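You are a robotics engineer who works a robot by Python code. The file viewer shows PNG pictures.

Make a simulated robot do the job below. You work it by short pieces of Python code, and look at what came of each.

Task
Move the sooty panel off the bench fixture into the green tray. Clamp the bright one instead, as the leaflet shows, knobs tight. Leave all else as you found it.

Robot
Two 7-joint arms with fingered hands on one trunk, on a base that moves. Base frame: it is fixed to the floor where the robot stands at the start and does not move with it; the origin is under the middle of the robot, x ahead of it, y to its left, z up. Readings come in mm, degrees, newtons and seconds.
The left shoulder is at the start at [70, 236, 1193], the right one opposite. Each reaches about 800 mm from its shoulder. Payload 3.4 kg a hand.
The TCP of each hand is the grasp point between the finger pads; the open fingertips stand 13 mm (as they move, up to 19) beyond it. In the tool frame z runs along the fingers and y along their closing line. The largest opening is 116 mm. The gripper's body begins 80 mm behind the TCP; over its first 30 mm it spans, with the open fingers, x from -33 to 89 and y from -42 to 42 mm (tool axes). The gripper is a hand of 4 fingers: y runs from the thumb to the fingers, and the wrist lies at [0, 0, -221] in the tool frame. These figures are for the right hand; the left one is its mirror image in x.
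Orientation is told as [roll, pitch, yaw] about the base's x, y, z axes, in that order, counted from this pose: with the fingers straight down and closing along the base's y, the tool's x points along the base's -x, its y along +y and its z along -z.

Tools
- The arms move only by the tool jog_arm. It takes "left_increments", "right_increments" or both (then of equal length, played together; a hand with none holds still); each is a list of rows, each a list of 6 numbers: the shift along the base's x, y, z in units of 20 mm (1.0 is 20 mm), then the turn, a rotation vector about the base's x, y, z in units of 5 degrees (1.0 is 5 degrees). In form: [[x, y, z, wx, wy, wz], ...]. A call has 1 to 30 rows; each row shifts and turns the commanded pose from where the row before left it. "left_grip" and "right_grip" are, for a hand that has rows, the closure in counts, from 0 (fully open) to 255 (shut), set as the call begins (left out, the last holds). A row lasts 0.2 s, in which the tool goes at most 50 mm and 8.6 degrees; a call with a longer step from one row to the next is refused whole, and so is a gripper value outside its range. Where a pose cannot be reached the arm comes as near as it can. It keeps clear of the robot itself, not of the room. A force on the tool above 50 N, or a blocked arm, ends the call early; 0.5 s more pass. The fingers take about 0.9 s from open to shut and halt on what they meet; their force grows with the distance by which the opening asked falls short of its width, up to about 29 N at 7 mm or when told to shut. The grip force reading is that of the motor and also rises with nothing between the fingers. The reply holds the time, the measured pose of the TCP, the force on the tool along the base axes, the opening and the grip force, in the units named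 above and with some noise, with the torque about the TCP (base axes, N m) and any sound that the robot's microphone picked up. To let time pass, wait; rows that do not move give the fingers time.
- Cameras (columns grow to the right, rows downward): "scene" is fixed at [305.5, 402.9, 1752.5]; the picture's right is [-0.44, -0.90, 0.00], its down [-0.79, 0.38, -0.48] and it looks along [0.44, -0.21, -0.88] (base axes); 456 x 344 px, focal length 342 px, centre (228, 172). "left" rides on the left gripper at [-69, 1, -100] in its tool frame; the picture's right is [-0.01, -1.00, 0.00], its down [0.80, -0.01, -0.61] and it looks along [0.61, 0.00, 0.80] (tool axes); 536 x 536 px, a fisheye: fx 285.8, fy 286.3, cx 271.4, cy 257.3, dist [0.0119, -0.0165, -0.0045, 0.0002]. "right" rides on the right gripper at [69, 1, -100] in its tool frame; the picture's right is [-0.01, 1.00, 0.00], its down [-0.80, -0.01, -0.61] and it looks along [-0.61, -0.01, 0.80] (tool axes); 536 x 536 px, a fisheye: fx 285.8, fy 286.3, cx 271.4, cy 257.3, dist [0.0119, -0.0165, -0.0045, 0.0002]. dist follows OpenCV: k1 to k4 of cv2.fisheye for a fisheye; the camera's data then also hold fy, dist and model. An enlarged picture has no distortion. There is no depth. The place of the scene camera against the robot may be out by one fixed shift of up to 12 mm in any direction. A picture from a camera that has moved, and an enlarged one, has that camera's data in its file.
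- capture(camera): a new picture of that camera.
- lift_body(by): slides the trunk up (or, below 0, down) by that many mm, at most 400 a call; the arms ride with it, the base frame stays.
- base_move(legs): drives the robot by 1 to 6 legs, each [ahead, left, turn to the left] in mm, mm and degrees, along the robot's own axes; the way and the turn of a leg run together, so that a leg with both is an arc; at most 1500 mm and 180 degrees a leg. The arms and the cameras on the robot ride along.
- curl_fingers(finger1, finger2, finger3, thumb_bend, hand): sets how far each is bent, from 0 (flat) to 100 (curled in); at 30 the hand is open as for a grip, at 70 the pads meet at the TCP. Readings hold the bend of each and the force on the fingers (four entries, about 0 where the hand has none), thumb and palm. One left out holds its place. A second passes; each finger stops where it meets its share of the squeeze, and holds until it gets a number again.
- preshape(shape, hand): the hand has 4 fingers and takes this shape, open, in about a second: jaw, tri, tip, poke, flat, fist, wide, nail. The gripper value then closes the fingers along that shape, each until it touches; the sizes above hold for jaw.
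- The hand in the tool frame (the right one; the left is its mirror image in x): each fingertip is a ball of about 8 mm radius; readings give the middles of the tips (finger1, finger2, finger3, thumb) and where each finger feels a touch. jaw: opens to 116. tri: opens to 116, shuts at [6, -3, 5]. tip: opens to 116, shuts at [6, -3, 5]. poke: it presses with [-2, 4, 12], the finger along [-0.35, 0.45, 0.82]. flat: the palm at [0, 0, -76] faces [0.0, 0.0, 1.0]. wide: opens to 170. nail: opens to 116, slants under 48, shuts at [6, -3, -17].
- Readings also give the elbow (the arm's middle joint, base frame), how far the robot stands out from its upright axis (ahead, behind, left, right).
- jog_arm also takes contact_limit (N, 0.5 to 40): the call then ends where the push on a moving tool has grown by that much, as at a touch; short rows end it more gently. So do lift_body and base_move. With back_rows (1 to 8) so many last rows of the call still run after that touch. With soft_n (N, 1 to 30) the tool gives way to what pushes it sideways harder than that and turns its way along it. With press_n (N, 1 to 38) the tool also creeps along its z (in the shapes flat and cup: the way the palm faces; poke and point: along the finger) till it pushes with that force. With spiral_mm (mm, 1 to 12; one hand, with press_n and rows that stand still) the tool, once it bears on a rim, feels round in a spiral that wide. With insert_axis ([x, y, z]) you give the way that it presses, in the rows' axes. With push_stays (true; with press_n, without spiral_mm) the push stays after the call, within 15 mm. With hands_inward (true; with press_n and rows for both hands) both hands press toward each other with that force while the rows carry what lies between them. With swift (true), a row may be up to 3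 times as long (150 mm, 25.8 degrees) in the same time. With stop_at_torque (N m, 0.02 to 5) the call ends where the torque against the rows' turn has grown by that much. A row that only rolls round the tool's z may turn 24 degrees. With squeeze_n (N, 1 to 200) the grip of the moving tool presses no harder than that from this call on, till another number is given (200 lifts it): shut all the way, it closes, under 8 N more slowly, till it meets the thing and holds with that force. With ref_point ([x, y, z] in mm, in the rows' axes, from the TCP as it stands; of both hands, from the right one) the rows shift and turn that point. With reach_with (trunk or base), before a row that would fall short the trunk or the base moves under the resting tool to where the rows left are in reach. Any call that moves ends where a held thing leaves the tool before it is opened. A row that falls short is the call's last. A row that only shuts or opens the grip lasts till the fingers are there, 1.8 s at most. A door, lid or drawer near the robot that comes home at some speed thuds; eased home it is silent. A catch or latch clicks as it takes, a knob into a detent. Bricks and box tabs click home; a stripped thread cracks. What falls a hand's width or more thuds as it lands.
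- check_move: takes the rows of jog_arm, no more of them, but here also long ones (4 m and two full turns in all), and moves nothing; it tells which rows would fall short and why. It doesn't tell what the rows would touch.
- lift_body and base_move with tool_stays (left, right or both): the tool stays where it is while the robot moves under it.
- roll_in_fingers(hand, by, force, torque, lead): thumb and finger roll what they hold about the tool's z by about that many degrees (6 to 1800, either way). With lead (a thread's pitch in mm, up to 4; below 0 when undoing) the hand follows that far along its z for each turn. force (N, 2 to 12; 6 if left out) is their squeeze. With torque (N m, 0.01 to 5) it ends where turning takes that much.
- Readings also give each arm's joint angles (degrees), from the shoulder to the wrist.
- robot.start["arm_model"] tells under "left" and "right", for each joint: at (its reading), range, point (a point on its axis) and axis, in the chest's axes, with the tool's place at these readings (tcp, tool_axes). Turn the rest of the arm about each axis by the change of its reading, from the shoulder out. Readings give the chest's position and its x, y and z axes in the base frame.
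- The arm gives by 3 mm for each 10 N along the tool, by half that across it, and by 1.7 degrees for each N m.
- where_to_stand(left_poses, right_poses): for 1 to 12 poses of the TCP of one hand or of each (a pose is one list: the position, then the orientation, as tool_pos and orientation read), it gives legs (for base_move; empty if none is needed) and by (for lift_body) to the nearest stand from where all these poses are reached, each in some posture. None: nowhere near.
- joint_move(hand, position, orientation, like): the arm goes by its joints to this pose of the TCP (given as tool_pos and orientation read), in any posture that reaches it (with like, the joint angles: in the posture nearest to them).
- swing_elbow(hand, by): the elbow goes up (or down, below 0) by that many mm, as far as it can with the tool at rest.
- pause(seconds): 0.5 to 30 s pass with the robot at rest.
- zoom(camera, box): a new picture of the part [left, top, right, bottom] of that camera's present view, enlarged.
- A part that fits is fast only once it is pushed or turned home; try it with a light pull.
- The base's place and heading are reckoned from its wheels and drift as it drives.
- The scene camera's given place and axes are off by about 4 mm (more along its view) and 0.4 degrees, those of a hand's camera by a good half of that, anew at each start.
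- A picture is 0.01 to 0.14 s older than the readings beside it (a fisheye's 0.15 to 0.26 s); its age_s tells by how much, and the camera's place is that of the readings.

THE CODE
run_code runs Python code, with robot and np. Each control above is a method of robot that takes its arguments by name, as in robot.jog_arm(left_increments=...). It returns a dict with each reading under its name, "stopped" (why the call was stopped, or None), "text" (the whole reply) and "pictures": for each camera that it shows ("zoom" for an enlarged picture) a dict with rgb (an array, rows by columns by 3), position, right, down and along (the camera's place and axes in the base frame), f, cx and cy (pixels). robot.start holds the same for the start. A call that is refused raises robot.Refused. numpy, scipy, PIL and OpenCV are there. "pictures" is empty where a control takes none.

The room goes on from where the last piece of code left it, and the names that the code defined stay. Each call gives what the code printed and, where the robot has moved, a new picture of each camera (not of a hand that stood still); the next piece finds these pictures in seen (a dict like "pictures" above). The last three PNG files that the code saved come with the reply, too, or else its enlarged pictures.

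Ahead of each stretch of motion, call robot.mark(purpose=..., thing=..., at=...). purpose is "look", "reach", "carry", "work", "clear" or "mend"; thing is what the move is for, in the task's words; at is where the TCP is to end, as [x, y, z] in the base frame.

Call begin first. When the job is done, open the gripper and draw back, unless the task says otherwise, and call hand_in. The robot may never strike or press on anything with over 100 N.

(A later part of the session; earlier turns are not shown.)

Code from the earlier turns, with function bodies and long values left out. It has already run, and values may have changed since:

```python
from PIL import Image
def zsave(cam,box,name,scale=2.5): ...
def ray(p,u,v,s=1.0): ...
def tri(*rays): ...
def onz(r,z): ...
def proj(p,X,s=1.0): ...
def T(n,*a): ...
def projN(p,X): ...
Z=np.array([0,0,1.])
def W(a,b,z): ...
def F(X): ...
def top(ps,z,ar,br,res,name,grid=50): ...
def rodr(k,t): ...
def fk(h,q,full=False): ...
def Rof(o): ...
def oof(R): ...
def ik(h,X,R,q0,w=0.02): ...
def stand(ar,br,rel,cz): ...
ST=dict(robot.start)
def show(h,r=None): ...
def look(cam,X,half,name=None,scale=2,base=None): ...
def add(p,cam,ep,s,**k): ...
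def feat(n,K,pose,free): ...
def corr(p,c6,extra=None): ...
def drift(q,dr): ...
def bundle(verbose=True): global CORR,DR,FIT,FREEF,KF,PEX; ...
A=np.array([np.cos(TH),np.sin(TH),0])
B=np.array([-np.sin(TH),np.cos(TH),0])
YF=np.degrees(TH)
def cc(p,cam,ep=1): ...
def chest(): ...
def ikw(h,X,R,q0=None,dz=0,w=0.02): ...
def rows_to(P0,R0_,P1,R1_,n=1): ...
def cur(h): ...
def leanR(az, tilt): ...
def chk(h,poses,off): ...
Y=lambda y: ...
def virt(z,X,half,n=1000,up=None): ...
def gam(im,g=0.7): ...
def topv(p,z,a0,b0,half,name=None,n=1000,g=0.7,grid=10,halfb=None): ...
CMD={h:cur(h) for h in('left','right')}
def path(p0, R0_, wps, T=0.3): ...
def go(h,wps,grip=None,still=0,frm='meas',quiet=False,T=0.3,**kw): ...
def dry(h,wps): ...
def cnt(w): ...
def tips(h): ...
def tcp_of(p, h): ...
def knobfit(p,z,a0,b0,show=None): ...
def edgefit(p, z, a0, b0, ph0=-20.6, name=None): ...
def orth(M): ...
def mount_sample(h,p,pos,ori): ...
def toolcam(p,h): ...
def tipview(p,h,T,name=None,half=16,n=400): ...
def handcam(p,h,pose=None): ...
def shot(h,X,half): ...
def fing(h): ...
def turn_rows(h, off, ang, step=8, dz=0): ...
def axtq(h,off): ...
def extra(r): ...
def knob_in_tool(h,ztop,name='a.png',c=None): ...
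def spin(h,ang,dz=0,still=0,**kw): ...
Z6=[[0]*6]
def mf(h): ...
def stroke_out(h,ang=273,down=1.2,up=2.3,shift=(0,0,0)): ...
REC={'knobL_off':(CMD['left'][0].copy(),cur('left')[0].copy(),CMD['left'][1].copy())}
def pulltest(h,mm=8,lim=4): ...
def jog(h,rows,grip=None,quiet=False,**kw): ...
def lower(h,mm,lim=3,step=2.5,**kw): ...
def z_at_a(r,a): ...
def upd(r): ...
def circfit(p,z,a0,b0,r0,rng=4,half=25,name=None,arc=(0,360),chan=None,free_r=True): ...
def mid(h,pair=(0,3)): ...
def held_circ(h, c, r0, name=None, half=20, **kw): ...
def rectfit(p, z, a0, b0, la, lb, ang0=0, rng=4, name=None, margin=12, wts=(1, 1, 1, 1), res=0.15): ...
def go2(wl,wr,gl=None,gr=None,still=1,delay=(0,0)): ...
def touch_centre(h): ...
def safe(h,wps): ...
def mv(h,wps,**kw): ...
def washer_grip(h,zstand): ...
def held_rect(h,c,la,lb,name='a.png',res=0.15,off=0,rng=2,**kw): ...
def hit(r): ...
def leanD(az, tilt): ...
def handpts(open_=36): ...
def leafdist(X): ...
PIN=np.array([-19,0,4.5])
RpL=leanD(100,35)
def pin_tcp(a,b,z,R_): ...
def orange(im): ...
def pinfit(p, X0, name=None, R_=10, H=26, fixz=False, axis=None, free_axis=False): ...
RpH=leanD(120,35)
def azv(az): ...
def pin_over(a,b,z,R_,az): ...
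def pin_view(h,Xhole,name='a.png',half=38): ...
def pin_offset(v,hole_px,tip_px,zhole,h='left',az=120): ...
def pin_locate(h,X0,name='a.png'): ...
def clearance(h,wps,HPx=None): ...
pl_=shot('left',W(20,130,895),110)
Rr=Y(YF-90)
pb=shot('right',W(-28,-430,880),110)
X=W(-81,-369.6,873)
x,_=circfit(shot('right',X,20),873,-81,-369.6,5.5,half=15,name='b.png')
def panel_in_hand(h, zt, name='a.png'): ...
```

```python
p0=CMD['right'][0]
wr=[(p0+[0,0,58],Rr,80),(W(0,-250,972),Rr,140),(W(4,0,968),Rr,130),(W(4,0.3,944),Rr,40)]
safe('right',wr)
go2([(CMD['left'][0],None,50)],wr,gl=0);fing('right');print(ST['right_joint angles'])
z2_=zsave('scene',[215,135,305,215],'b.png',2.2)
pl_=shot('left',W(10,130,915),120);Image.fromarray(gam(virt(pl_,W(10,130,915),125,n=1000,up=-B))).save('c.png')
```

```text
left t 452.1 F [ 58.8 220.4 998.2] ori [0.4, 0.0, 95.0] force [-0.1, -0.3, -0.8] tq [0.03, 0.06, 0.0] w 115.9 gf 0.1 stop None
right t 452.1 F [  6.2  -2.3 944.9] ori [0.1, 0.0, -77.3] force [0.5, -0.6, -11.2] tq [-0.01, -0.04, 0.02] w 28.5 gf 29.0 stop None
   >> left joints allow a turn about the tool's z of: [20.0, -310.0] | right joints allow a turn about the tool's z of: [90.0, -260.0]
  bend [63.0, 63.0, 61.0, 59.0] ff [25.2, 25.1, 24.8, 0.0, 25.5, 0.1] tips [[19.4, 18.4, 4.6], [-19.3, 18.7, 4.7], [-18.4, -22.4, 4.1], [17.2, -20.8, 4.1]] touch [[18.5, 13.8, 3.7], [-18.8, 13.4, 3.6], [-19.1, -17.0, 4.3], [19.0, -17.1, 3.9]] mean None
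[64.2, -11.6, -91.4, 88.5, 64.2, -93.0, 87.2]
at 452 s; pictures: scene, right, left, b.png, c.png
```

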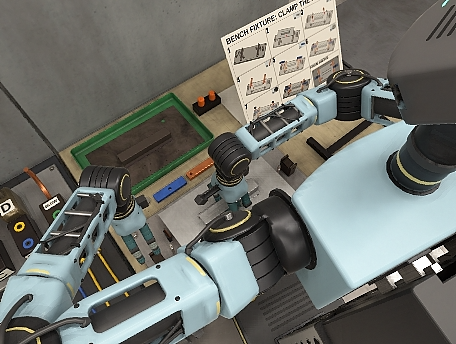

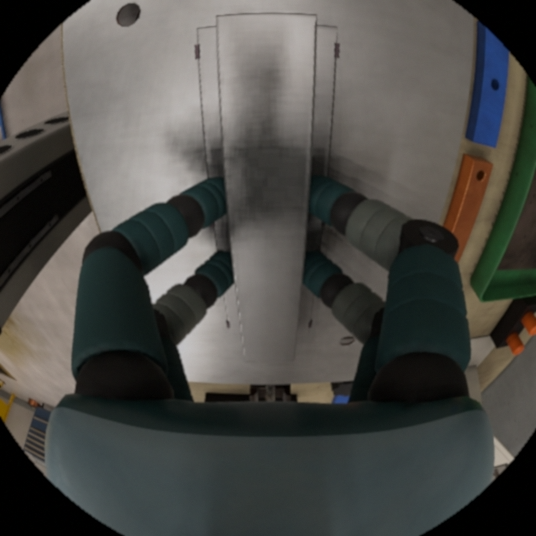

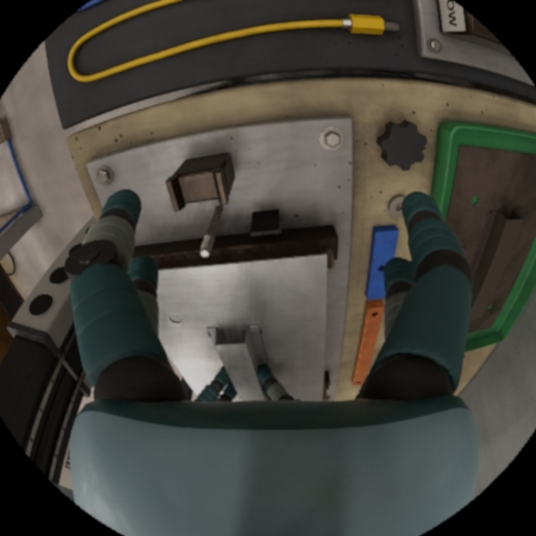

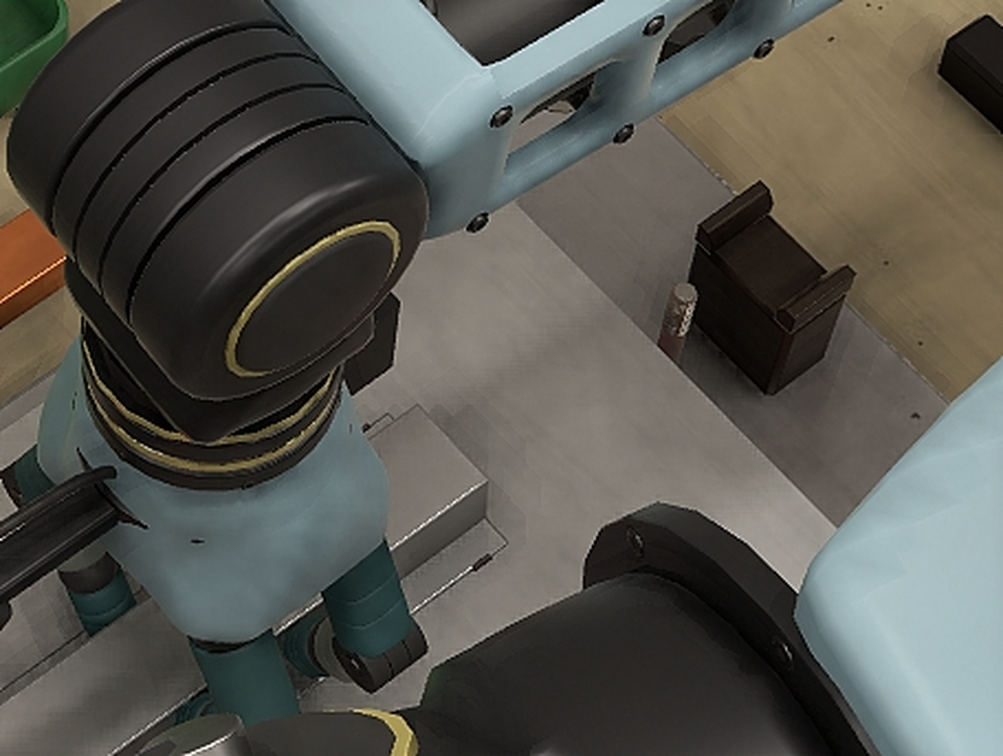

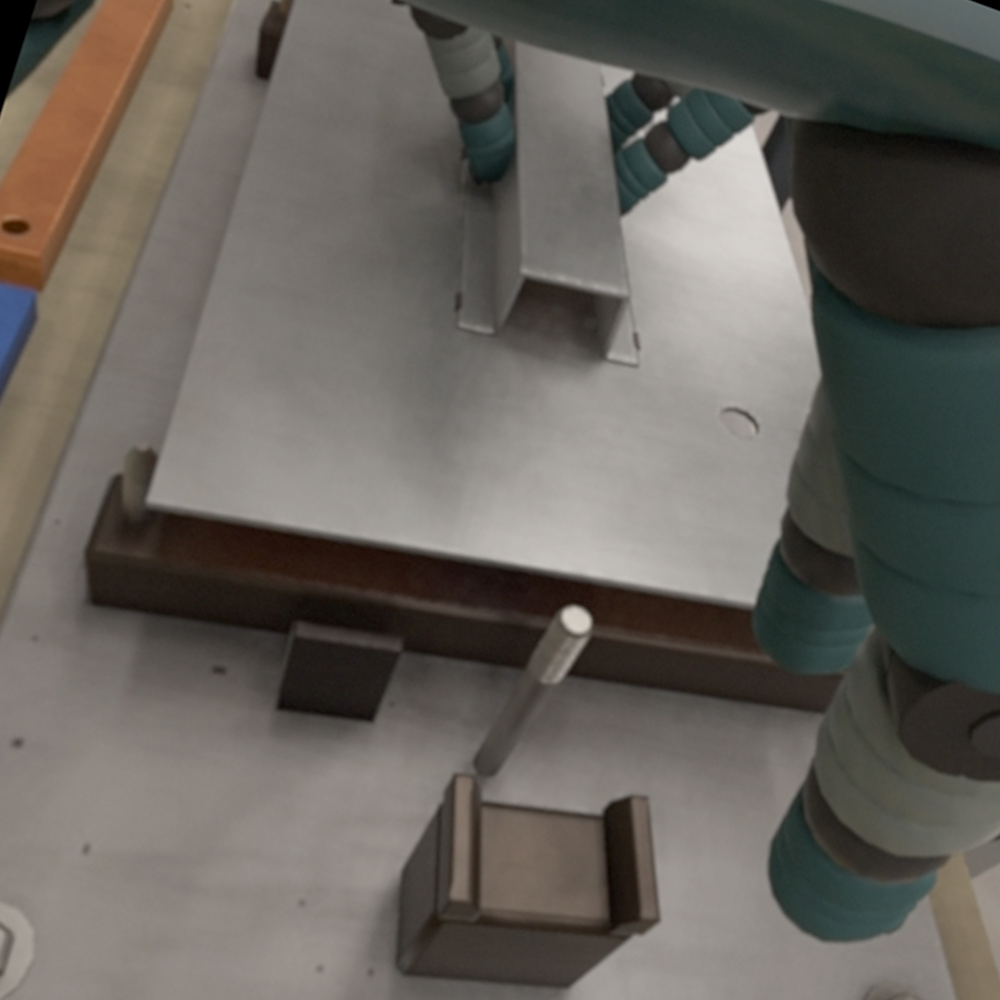

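```python
def vcam(p,X,half,n,up):
    pos=np.array(p['position']);al=np.array(X)-pos;dist=np.linalg.norm(al);al/=dist;rt=np.cross(al,up);rt/=np.linalg.norm(rt);dn=np.cross(al,rt)
    return dict(position=pos,right=rt,down=dn,along=al,f=n/2*dist/half,cx=n/2,cy=n/2)
v=vcam(pl_,W(10,130,915),125,1000,-B)
print('stud top',F(onz(ray(v,574,621),935.5)),'foot',F(onz(ray(v,487,767),865.5)),'dowel tip',F(onz(ray(v,143,451),916)),'dowel foot',F(onz(ray(v,135,513),890.5)))
print('rail edge',F(onz(ray(v,87,553),890.5)),F(onz(ray(v,740,660),890.5)))
print('guide top',F(onz(ray(v,297,622),908)),F(onz(ray(v,403,636),908)))
for z_ in(926,928,930):
    c=F(onz(ray(v,147,502),z_));h_=F(onz(ray(v,740,422),z_));e1=F(onz(ray(v,754,603),z_));e2=F(onz(ray(v,296,0),z_))
    print(z_,'corner',c,'hole',h_,'end edge',e1,'far edge',e2,'dist',np.linalg.norm(c-h_).round(1),np.hypot(145.1,61.7).round(1))
vs=cc(z2_,'scene',0)
print('scene: stud',F(onz(ray(vs,686,291,2.2),935.5)),'edge',[F(onz(ray(vs,u,v_,2.2),928)) for u,v_ in((519,203),(835,526))],'hat',[F(onz(ray(vs,u,v_,2.2),950)) for u,v_ in((419,405),(487,481))])
```

```text
stud top [  0.  177.  935.5] foot [ -0.9 177.5 865.5] dowel tip [ 94.8 136.2 916. ] dowel foot [ 96.6 134.7 890.5]
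rail edge [104.3 148.7 890.5] [-65.  149.3 890.5]
guide top [ 54.5 169.9 908. ] [ 30.7 169.3 908. ]
926 corner [ 89.4 158.1 926. ] hole [-56.4  94.8 926. ] end edge [-49.6 156.9 926. ] far edge [ 89.  -75.9 926. ] dist 158.9 157.7
928 corner [ 89.1 159.7 928. ] hole [-55.   97.1 928. ] end edge [-48.3 158.4 928. ] far edge [ 88.7 -71.6 928. ] dist 157.1 157.7
930 corner [ 88.8 161.2 930. ] hole [-53.7  99.4 930. ] end edge [-47. 160. 930.] far edge [ 88.4 -67.4 930. ] dist 155.3 157.7
scene: stud [   0.8 -178.   935.5] edge [array([  55.8, -163.4,  928. ]), array([ -78. , -163.1,  928. ])] hat [array([ 14.9, -88.3, 950. ]), array([-14.4, -87.6, 950. ])]
at 452 s; pictures: none, as the robot has not moved
```

```python
p0=CMD['right'][0]
go('right',[(p0+0.5*A+1.6*B-[0,0,6],Rr,15)],frm='cmd',quiet=True)
r=lower('right',36,7,2.5);fing('right')
pl_=shot('left',W(10,130,905),120);Image.fromarray(gam(virt(pl_,W(10,130,905),125,n=1000,up=-B))).save('c.png')
X=W(-55,98,893);Image.fromarray(gam(shot('right',X,16)['rgb'])).save('b.png')
```

```text
right t 456.6 F [  5.7  -0.3 910.2] ori [0.1, 0.0, -77.3] force [0.5, 0.6, -9.1] tq [0.05, -0.04, 0.02] w 28.5 gf 29.2 stop stopped in row 15 (right hand): the force on the tool changed by as much as was asked; the commanded pose now lies on the row's line, as far along as the tool got
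   >> stopped in row 15 (right hand): the force on the tool changed by as much as was asked; the commanded pose now lies on the row's line, as far along as 
  bend [63.0, 63.0, 61.0, 59.0] ff [25.5, 26.8, 26.8, 0.0, 25.2, 0.0] tips [[19.1, 17.3, 3.8], [-19.3, 18.7, 4.7], [-18.4, -22.4, 4.1], [17.2, -20.8, 4.1]] touch [[18.8, 14.4, 4.6], [-18.8, 14.0, 4.5], [-19.8, -17.1, 4.3], [18.4, -16.2, 3.8]] mean None
at 457 s; pictures: scene, right, c.png, b.png
```

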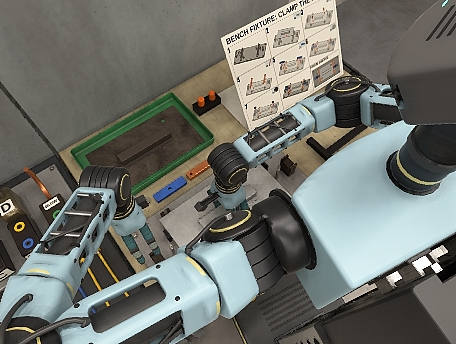

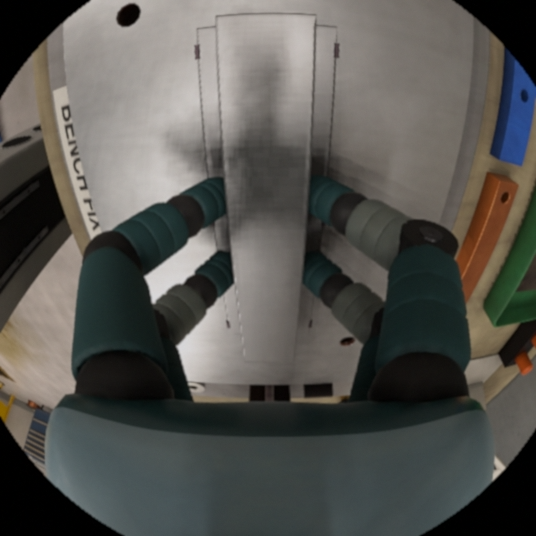

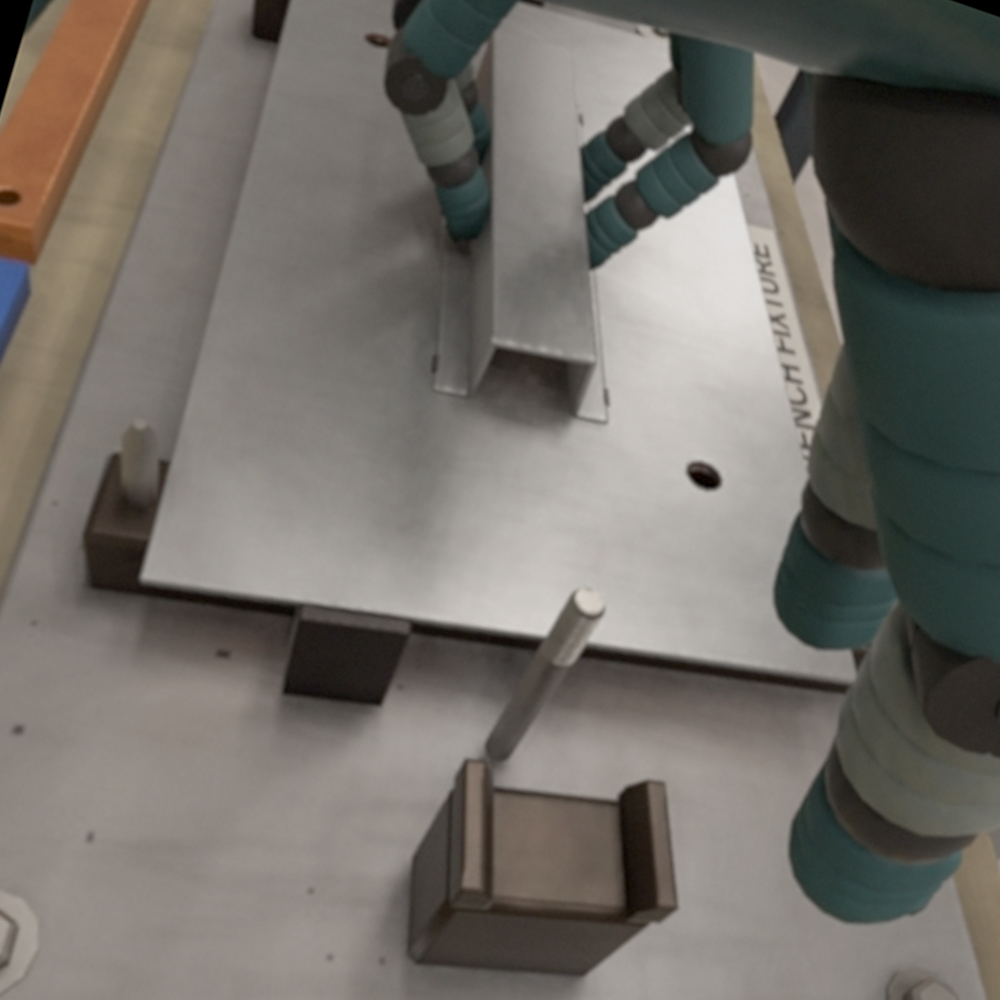

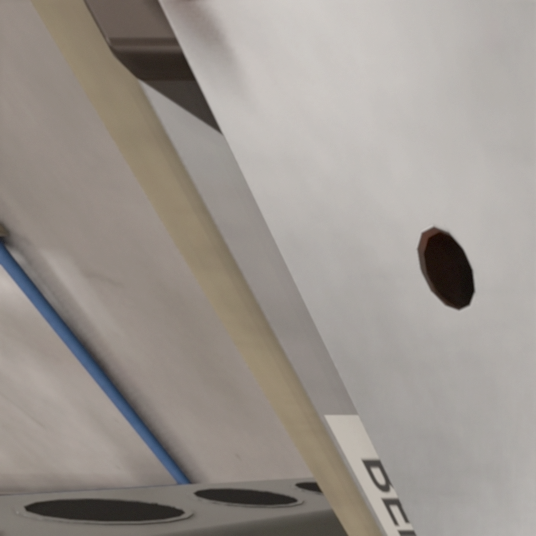

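```python
r=jog('right',[[0,0,-0.06,0,0,0]]*2+Z6*2);fing('right')
robot.mark(purpose='clear',thing='bright panel',at=list(W(110,-530,950)))
jog('right',Z6,grip=cnt(46))
Xr=W(55,-98,893)
i1=topv(shot('right',W(-51,99,893),22),893,-51,99,12,n=480,grid=0,g=0.5);i2=topv(shot('right',W(59,-97,893),22),893,59,-97,12,n=480,grid=0,g=.5)
Image.fromarray(np.hstack([i1,i2])).save('a.png')
p0=CMD['right'][0]
mv('right',[(p0+[0,0,65],None,80),(W(40,-250,985),Rr,160),(W(105,-520,965),Rr,160)],grip=None)
z2_=zsave('scene',[200,130,330,240],'b.png',2.2)
```

```text
right t 457.5 F [  5.4  -0.3 909.9] ori [0.2, 0.1, -77.3] force [2.4, 0.0, 0.4] tq [0.0, -0.02, 0.04] w 28.5 gf 28.9 stop None
  bend [63.0, 63.0, 61.0, 59.0] ff [26.8, 28.2, 26.8, 0.0, 25.2, 0.1] tips [[19.0, 19.0, 4.0], [-19.3, 18.7, 4.7], [-19.3, -20.8, 4.5], [17.2, -20.8, 4.1]] touch [[18.7, 13.7, 3.5], [-19.2, 14.4, 3.7], [-19.0, -17.0, 4.1], [18.3, -17.3, 4.0]] mean [2.49, 0.55, -0.75]
right t 459.6 F [  5.3  -0.5 910.6] ori [0.1, 0.0, -77.3] force [0.0, 0.1, -0.4] tq [0.0, 0.02, -0.02] w 45.0 gf 0.1 stop None
right t 465.3 F [ 105.7 -523.2  962. ] ori [0.1, 0.1, -77.3] force [0.1, 0.4, 0.7] tq [-0.01, 0.02, 0.03] w 45.1 gf 0.1 stop None
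at 465 s; pictures: scene, right, a.png, b.png
```

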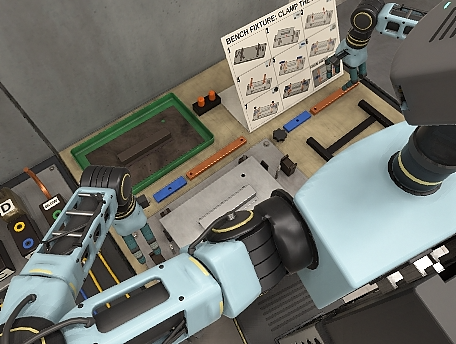

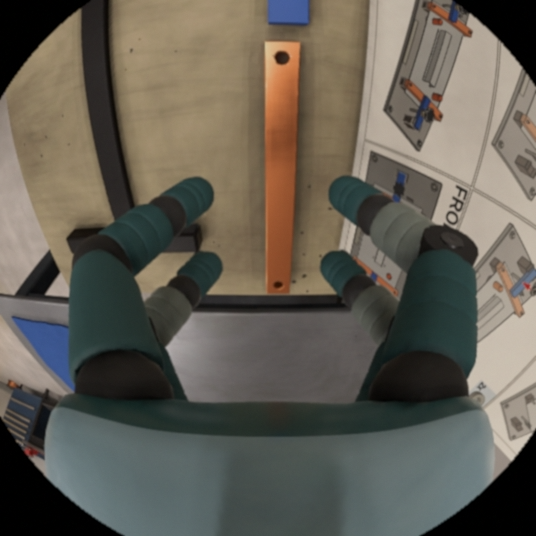

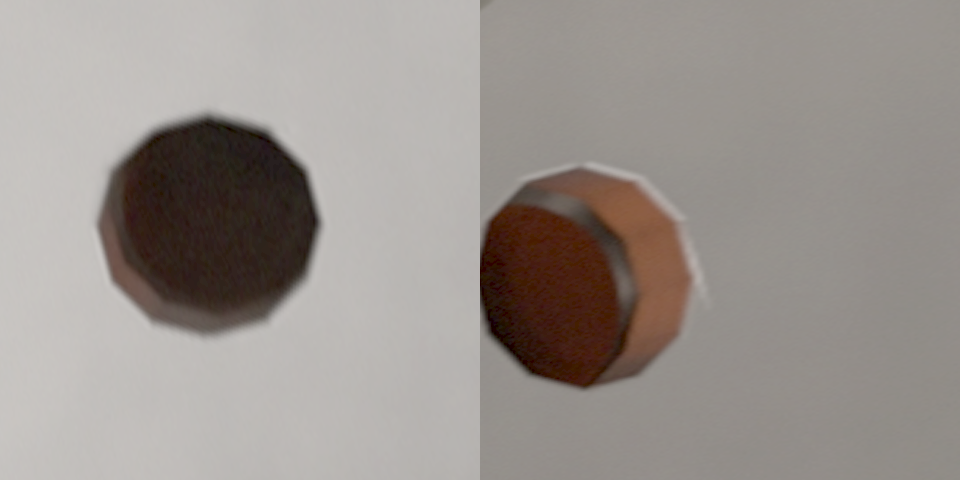

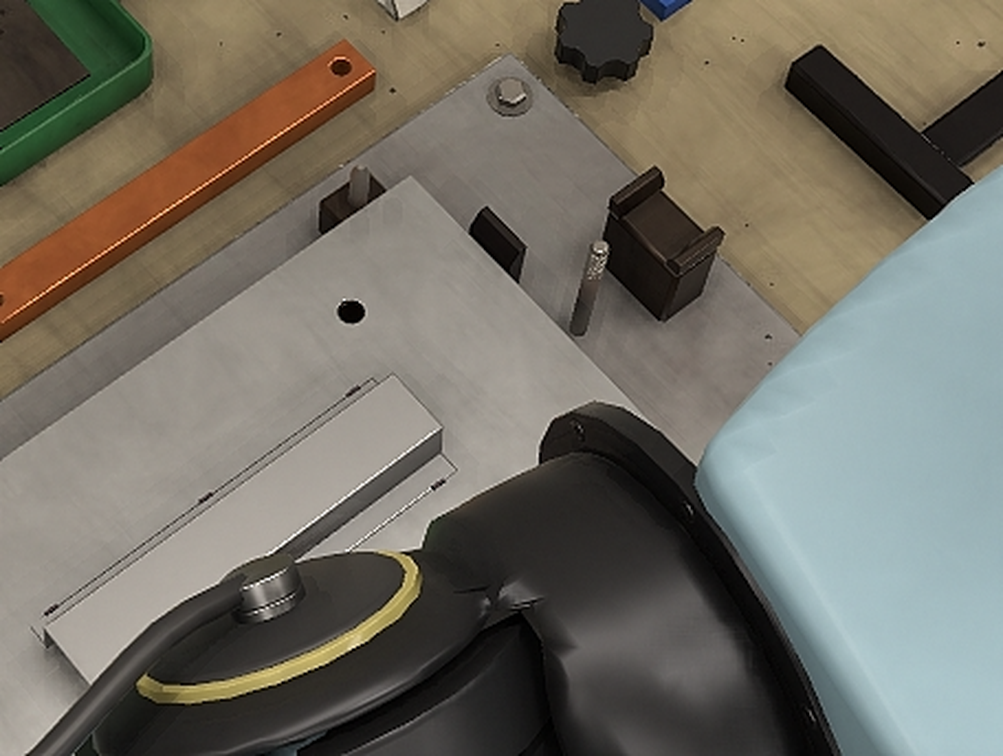

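```python
for k,v in REC.items():
    try:
        print(k, np.round(F(v[0]),1), np.round(v[1],2).tolist())
    except Exception as e:
        print(k, v)
print(PIN)
```

```text
knobL_off [  3.  178.2 951.8] [583.2, 423.8, 950.1]
knobL_free_z 953.6
studL [ 37.  333.3 582.6] 424.4
knobL_park [170.  226.  871.3] [[-0.98, -0.21, -0.0], [-0.21, 0.98, 0.0], [-0.0, -0.0, -1.0]]
clampL_top_nailz 911.5
washL [-16.1 179.4 942.8] [[-0.98, -0.21, 0.0], [-0.21, 0.98, 0.0], [0.0, 0.0, -1.0]]
washL_park [161.  160.  866.4] [[-0.98, -0.21, 0.0], [-0.21, 0.98, 0.0], [0.0, 0.0, -1.0]]
clampL [  1.  174.3 921. ] [[-0.22, 0.98, 0.0], [0.98, 0.22, 0.0], [0.0, 0.0, -1.0]]
clampL_tool [-651.4 -107.     4.8] 0.6
clampL_park [164.   79.5 862.5] [[-0.22, 0.98, 0.0], [0.98, 0.22, 0.0], [0.0, 0.0, -1.0]]
barL [  1.7 136.4 907.5] [[-0.98, -0.22, 0.0], [-0.22, 0.98, 0.0], [0.0, 0.0, -1.0]]
barL_park [164.5 -85.  864.4] [[-0.21, 0.98, 0.0], [0.98, 0.21, 0.0], [0.0, 0.0, -1.0]]
studR [130.5 393.2 661.1] 77.78
knobR_park [ 107.  -285.   873.9] [[0.21, -0.98, 0.0], [-0.98, -0.21, 0.0], [0.0, 0.0, -1.0]]
washR [  23.4 -177.4  936.8] [[-0.98, -0.21, 0.0], [-0.21, 0.98, 0.0], [0.0, 0.0, -1.0]]
washR_park [ -59.  -212.   881.4] [[-0.98, -0.21, 0.0], [-0.21, 0.98, 0.0], [0.0, 0.0, -1.0]]
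clampR [   3.7 -171.   920.3] [[-0.21, 0.98, 0.0], [0.98, 0.21, 0.0], [0.0, 0.0, -1.0]]
clampR_park [ 117.  -367.   863.4] [[-0.21, 0.98, 0.0], [0.98, 0.21, 0.0], [0.0, 0.0, -1.0]]
barR [   4. -133.  906.] [[-0.98, -0.21, 0.0], [-0.21, 0.98, 0.0], [0.0, 0.0, -1.0]]
barR_park [ 115.  -542.   864.9] [[-0.21, 0.98, 0.0], [0.98, 0.21, 0.0], [0.0, 0.0, -1.0]]
pinL [-53.5  89.1 924.2] [[0.31, -0.92, 0.22], [-0.76, -0.38, -0.53], [0.57, 0.0, -0.82]]
holeL [ -9.6 303.5 543.5] 334.51
H1 [ 350.3 -171.7  910.6] [[0.55, -0.74, 0.39], [-0.6, -0.67, -0.42], [0.57, 0.0, -0.82]]
pinR [  63.4 -108.   925.1] [[0.55, -0.74, 0.39], [-0.6, -0.67, -0.42], [0.57, 0.0, -0.82]]
H2 [ 351.  -216.2  909.7] [[0.55, -0.74, 0.39], [-0.6, -0.67, -0.42], [0.57, 0.0, -0.82]]
panel_sooty [  0.5   1.5 910. ] [[-0.21, 0.98, 0.0], [0.98, 0.21, 0.0], [0.0, 0.0, -1.0]]
[-19.    0.    4.5]
at 465 s; pictures: none, as the robot has not moved
```

```python
r=robot.capture(camera='scene')
from PIL import Image
Image.fromarray(r['pictures']['scene']['rgb']).resize((1368,1032),Image.LANCZOS).save('s.png')
```

```text
at 465 s; pictures: s.png
```

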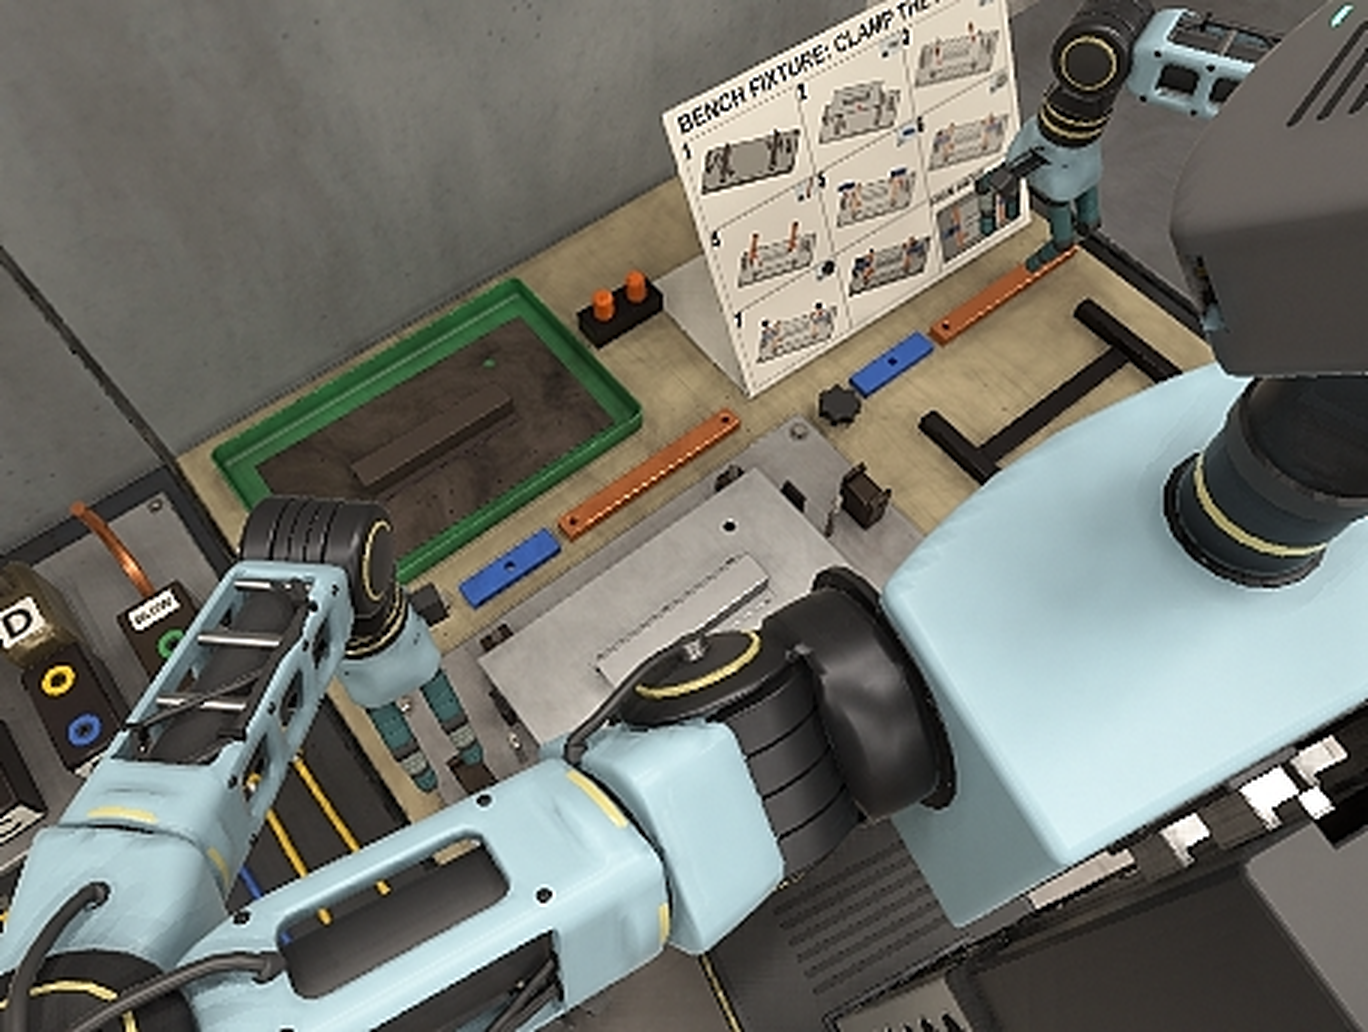

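```python
print(ST.keys())
show('left');show('right');print(ST['left_joints'] if 'left_joints' in ST else '')
print(oof(RpH),oof(RpL),oof(CMD['left'][1]))
```

```text
dict_keys(['stopped', 'text', 't', 'left_tool_pos', 'left_orientation', 'left_contact_force', 'left_ft_torque', 'left_width', 'left_grasp_force', 'left_shape', 'left_bend', 'left_finger forces', 'left_fingertips', 'left_joint angles', 'left_elbow', 'right_tool_pos', 'right_orientation', 'right_contact_force', 'right_ft_torque', 'right_width', 'right_grasp_force', 'right_shape', 'right_bend', 'right_finger forces', 'right_fingertips', 'right_joint angles', 'right_elbow', 'trunk travel left (down, up)', 'robot x, y, heading', 'stands out', 'chest position', 'chest axes', 'pictures', 'arm_model', "left joints allow a turn about the tool's z of", 'fingers rolled', 'strokes', 'stopped in row 2 (left hand)', 'stopped in row 9 (left hand)', 'stopped in row 4 (left hand)', 'stopped in row 3 (left hand)', 'stopped in row 6 (left hand)', 'stopped in row 7 (left hand)', "right joints allow a turn about the tool's z of", 'stopped in row 2 (right hand)', 'stopped in row 7 (right hand)', 'stopped in row 6 (right hand)', 'stopped in row 8 (right hand)', 'stopped in row 14 (left hand)', 'stopped in row 15 (left hand)', 'stopped in row 10 (left hand)', 'stopped in row 15 (right hand)'])
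left t 465.3 F [ 57.8 220.8 998.9] ori [0.4, 0.0, 95.0] force [0.8, 0.0, 0.1] tq [0.0, 0.02, -0.02] w 115.9 gf 0.0 stop None
right t 465.3 F [ 105.7 -523.2  962. ] ori [0.1, 0.1, -77.3] force [0.1, 0.4, 0.7] tq [-0.01, 0.02, 0.03] w 45.1 gf 0.1 stop None

[  0.   35.  132.4] [  0.   35.  112.4] [ 0.  0. 95.]
at 465 s; pictures: none, as the robot has not moved
```

```python
h='left'
print(F(REC['H2'][0]+RpH@PIN),F(REC['H1'][0]+RpH@PIN),F(REC['pinR'][0]+RpH@PIN),F(REC['pinL'][0]+RpL@PIN))
wps=[(pin_tcp(250,-90,965,RpH),RpH,200,38),(pin_tcp(322,-160,950,RpH),RpH,150),(pin_tcp(342,-200,930,RpH),RpH,80)]
print(clearance(h,wps))
safe(h,wps)
```

```text
[ 344.5 -205.   895.1] [ 343.8 -160.4  896. ] [ 56.9 -96.8 910.5] [-55.8 101.9 909.6]
(np.float64(25.8), array([ 340.5, -195.2,  952.6]), array([ 19.,  49., -40.,  12.]))
at 465 s; pictures: scene
```

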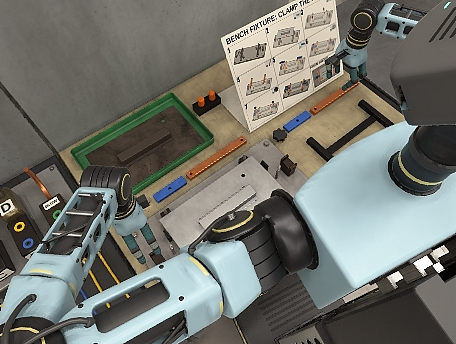

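```python
robot.mark(purpose='reach',thing='first orange pin',at=[float(x) for x in pin_tcp(344.5,-205,896,RpH)])
mv(h,wps,grip=cnt(40),still=2,squeeze_n=14)
fing(h)
X1=pin_locate(h,W(344.5,-205,905.5),'a.png')
p=handcam(robot.capture(camera=h)['pictures'][h],h)
```

```text
left t 470.1 F [ 352.5 -211.4  940.3] ori [0.3, 35.0, 132.3] force [0.1, 0.5, 0.1] tq [-0.03, 0.0, -0.04] w 38.8 gf 0.1 stop None
  bend [56.0, 56.0, 56.0, 57.0] ff [0.1, 0.0, 0.0, 0.1, 0.1, 0.0] tips [[-18.5, 28.2, 4.9], [19.0, 28.1, 4.6], [19.2, -27.7, 5.3], [-19.2, -28.1, 4.8]] touch None mean [0.28, 0.24, -0.26]
  pin top F [ 342.4 -200.   912.4] score 0.151 
  corrected [ 344.7 -204.   909.1] pinch [ 342. -200.  930.]
at 470 s; pictures: scene, left, a.png
```

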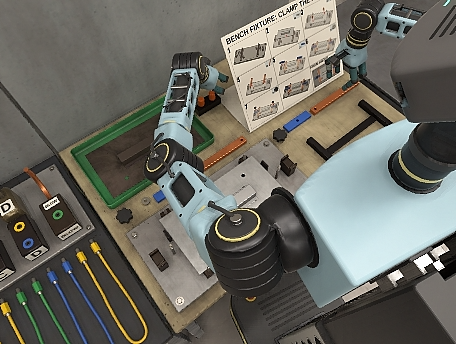

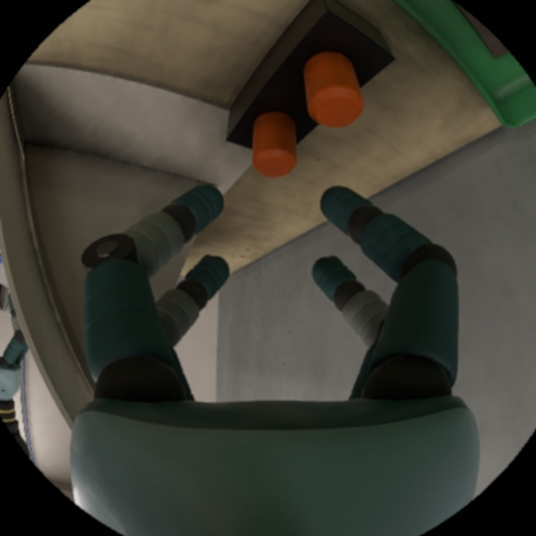

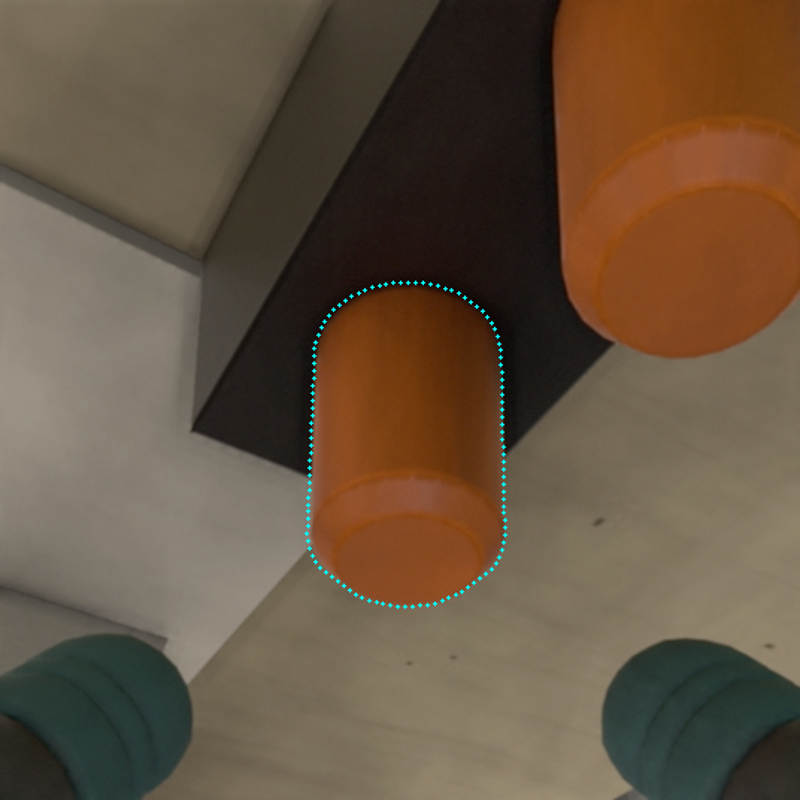

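```python
wps=[(pin_tcp(344.5,-203.6,914,RpH),RpH,60),(pin_tcp(344.5,-203.6,900.5,RpH),RpH,40)]
print(clearance(h,wps))
mv(h,wps,still=1)
X1=pin_locate(h,W(344.5,-204,909),'a.png');fing(h)
```

```text
(np.float64(29.0), array([ 349. , -212. ,  941.2]), array([ 18.,  27., -90.,  18.]))
left t 471.5 F [ 355.6 -216.2  912.4] ori [0.3, 35.0, 132.3] force [0.8, 0.3, -0.2] tq [0.02, 0.02, -0.01] w 38.8 gf 0.1 stop None
  pin top F [ 341.  -201.3  908.8] score 0.139 
  corrected [ 343.2 -205.2  906.7] pinch [ 344.5 -203.6  900.5]
  bend [56.0, 56.0, 56.0, 57.0] ff [0.0, 0.1, 0.1, 0.1, 0.1, 0.0] tips [[-18.5, 28.2, 4.9], [19.0, 28.1, 4.6], [19.2, -27.7, 5.3], [-19.2, -28.1, 4.8]] touch None mean None
at 471 s; pictures: scene, left, a.png
```

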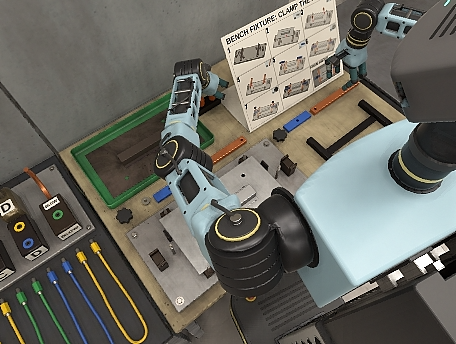

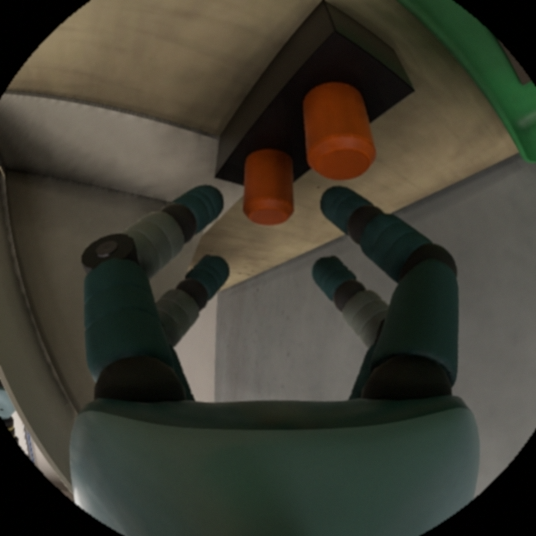

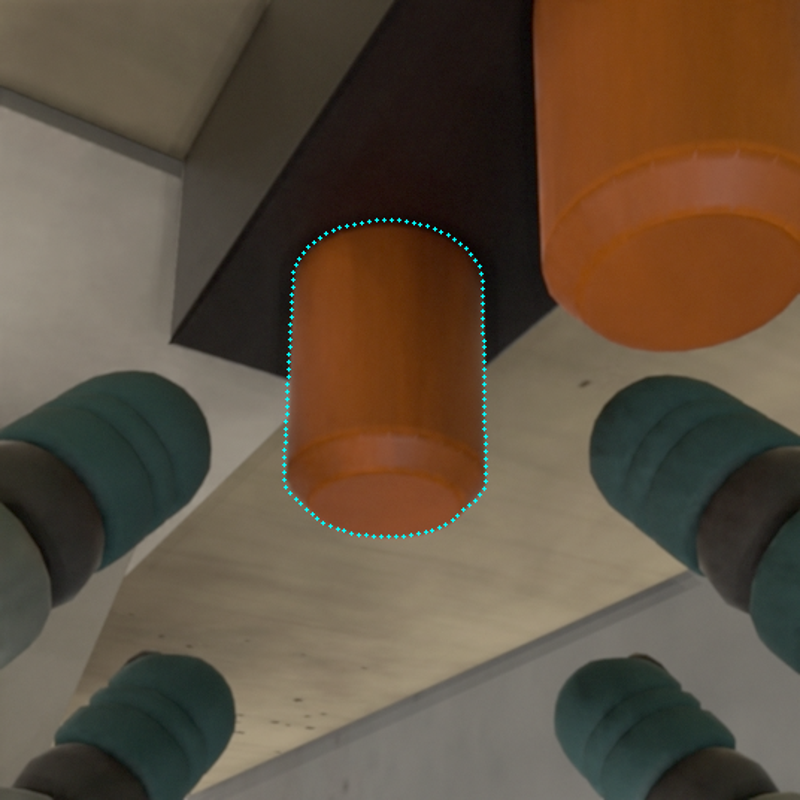

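```python
d=(-1.5*A-0.9*B-2.2*Z)/20
r=jog(h,[[*d,0,0,0]]+Z6*8,grip=255,squeeze_n=14);fing(h)
X1=pin_locate(h,W(343,-205,906.5),'a.png')
```

```text
left t 473.6 F [ 354.3 -217.3  910.8] ori [0.2, 35.0, 132.3] force [-0.5, 0.3, -0.3] tq [-0.03, -0.01, -0.01] w 9.3 gf 13.8 stop None
  bend [64.0, 72.0, 71.0, 65.0] ff [13.3, 0.0, 0.0, 0.1, 13.6, 0.0] tips [[-18.2, 15.9, 3.9], [18.7, 4.6, 5.2], [19.8, -6.0, 4.7], [-18.7, -15.1, 3.2]] touch [[-18.9, 11.4, 4.1], None, None, [-18.8, -8.8, 4.0]] mean [0.07, 0.22, 0.03]
  pin top F [ 340.4 -202.   909.5] score 0.126 
  corrected [ 342.6 -205.8  907.5] pinch [ 343.  -204.5  898.3]
at 474 s; pictures: scene, left, a.png
```

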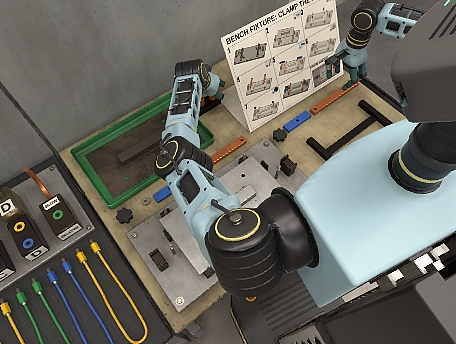

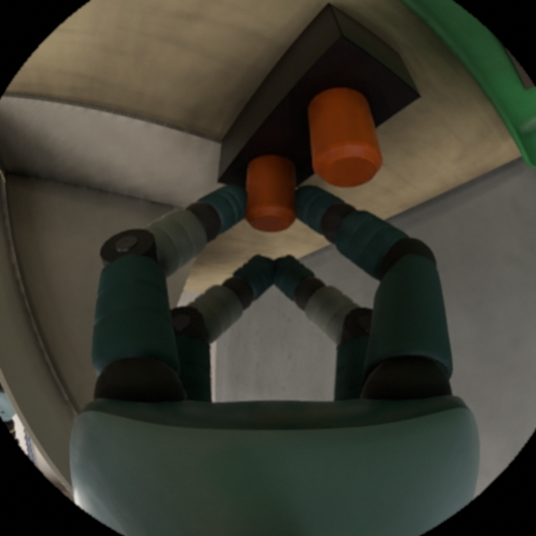

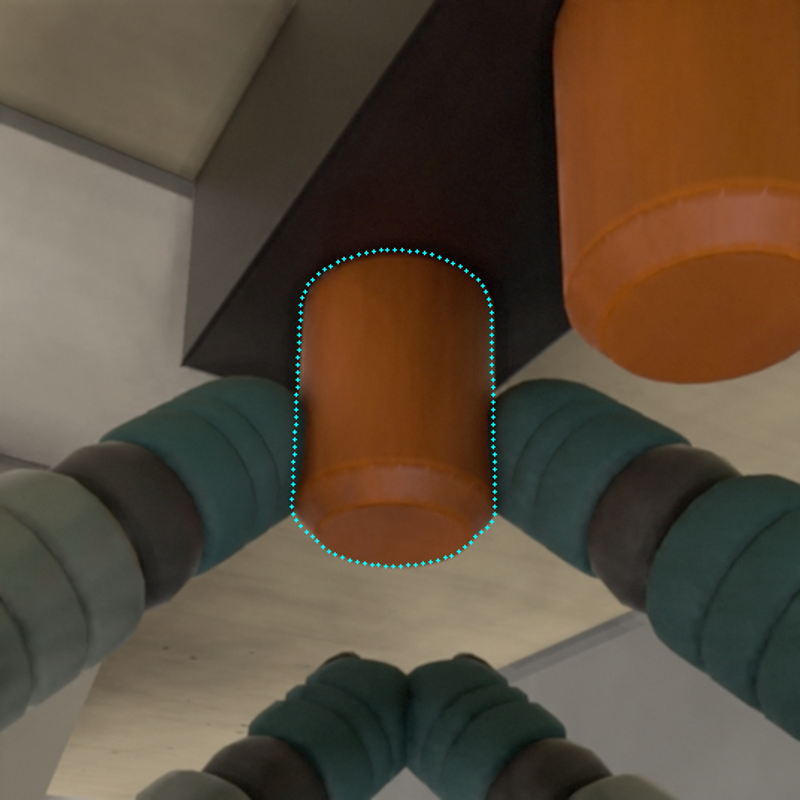

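```python
robot.mark(purpose='carry',thing='first orange pin',at=[float(x) for x in pin_tcp(57,-98,910,RpH)])
r=jog(h,[[0,0,0.25,0,0,0]]*6,contact_limit=8);fing(h)
print(r['stopped'])
```

```text
left t 475.3 F [ 353.8 -216.   941.6] ori [0.2, 35.0, 132.3] force [1.5, -0.1, -0.3] tq [-0.01, -0.01, 0.02] w 9.3 gf 13.9 stop None
  bend [64.0, 72.0, 71.0, 65.0] ff [13.5, 0.0, 0.0, 0.0, 13.5, 0.0] tips [[-18.2, 15.9, 3.9], [18.7, 4.6, 5.2], [19.8, -6.0, 4.7], [-18.7, -15.1, 3.2]] touch [[-19.1, 11.4, 3.3], None, None, [-18.9, -9.4, 3.9]] mean None
None
at 475 s; pictures: scene, left
```

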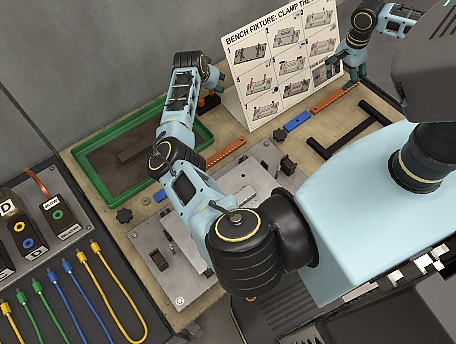

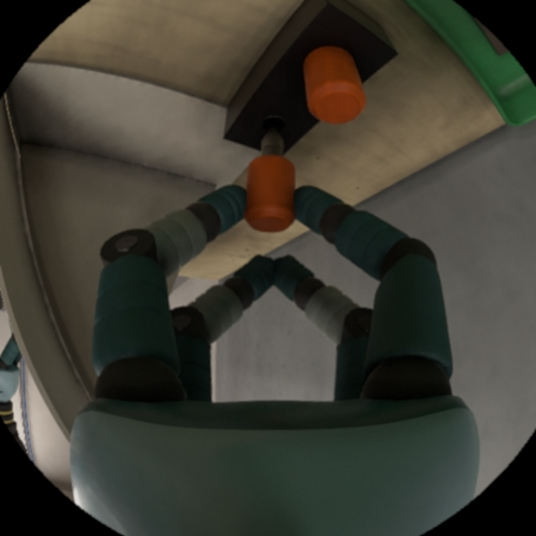

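```python
def hole_fit(h,X0,name,r0=5.6,**kw):
    p=shot(h,X0+[0,0,8],32);fa=F(X0)
    x,vis=circfit(p,X0[2],fa[0],fa[1],r0,rng=5,half=20,name=name,**kw)
    return x,p
pz=F(CMD[h][0]+RpH@PIN);print(pz)
v=pin_view(h,W(343,-205.5,pz[2]-30-17.5),'a.png');vref=v
pref=shot(h,W(343,-205.5,pz[2]-35),40);CMDref=CMD[h]
wps=[(pin_tcp(342,-202,955,RpH),RpH,100),(pin_tcp(322,-150,968,RpH),RpH,150),(pin_tcp(240,-100,968,RpH),RpH,200),(pin_tcp(75,-97,962,RpH),RpH,200),(pin_tcp(56.9,-96.8,941,RpH),RpH,70)]
print(clearance(h,wps))
mv(h,wps,still=2);fing(h)
v=pin_view(h,W(57,-98,893),'b.png')
```

```text
[ 343.  -204.5  928.3]
(np.float64(17.4), array([ 340.6, -192.6,  974.7]), array([ 19.,  49., -40.,  12.]))
left t 479.5 F [  66.5 -109.7  953.5] ori [0.3, 35.0, 132.3] force [-0.1, 0.7, 0.3] tq [-0.01, 0.01, 0.0] w 9.3 gf 13.8 stop None
  bend [65.0, 72.0, 71.0, 65.0] ff [13.8, 0.0, 0.1, 0.0, 13.8, 0.1] tips [[-18.2, 15.9, 3.9], [18.7, 4.6, 5.2], [19.8, -6.0, 4.7], [-18.7, -15.1, 3.2]] touch [[-18.8, 10.9, 4.2], None, None, [-19.0, -9.5, 4.5]] mean [0.11, 0.21, -0.13]
at 480 s; pictures: scene, left, a.png, b.png
```

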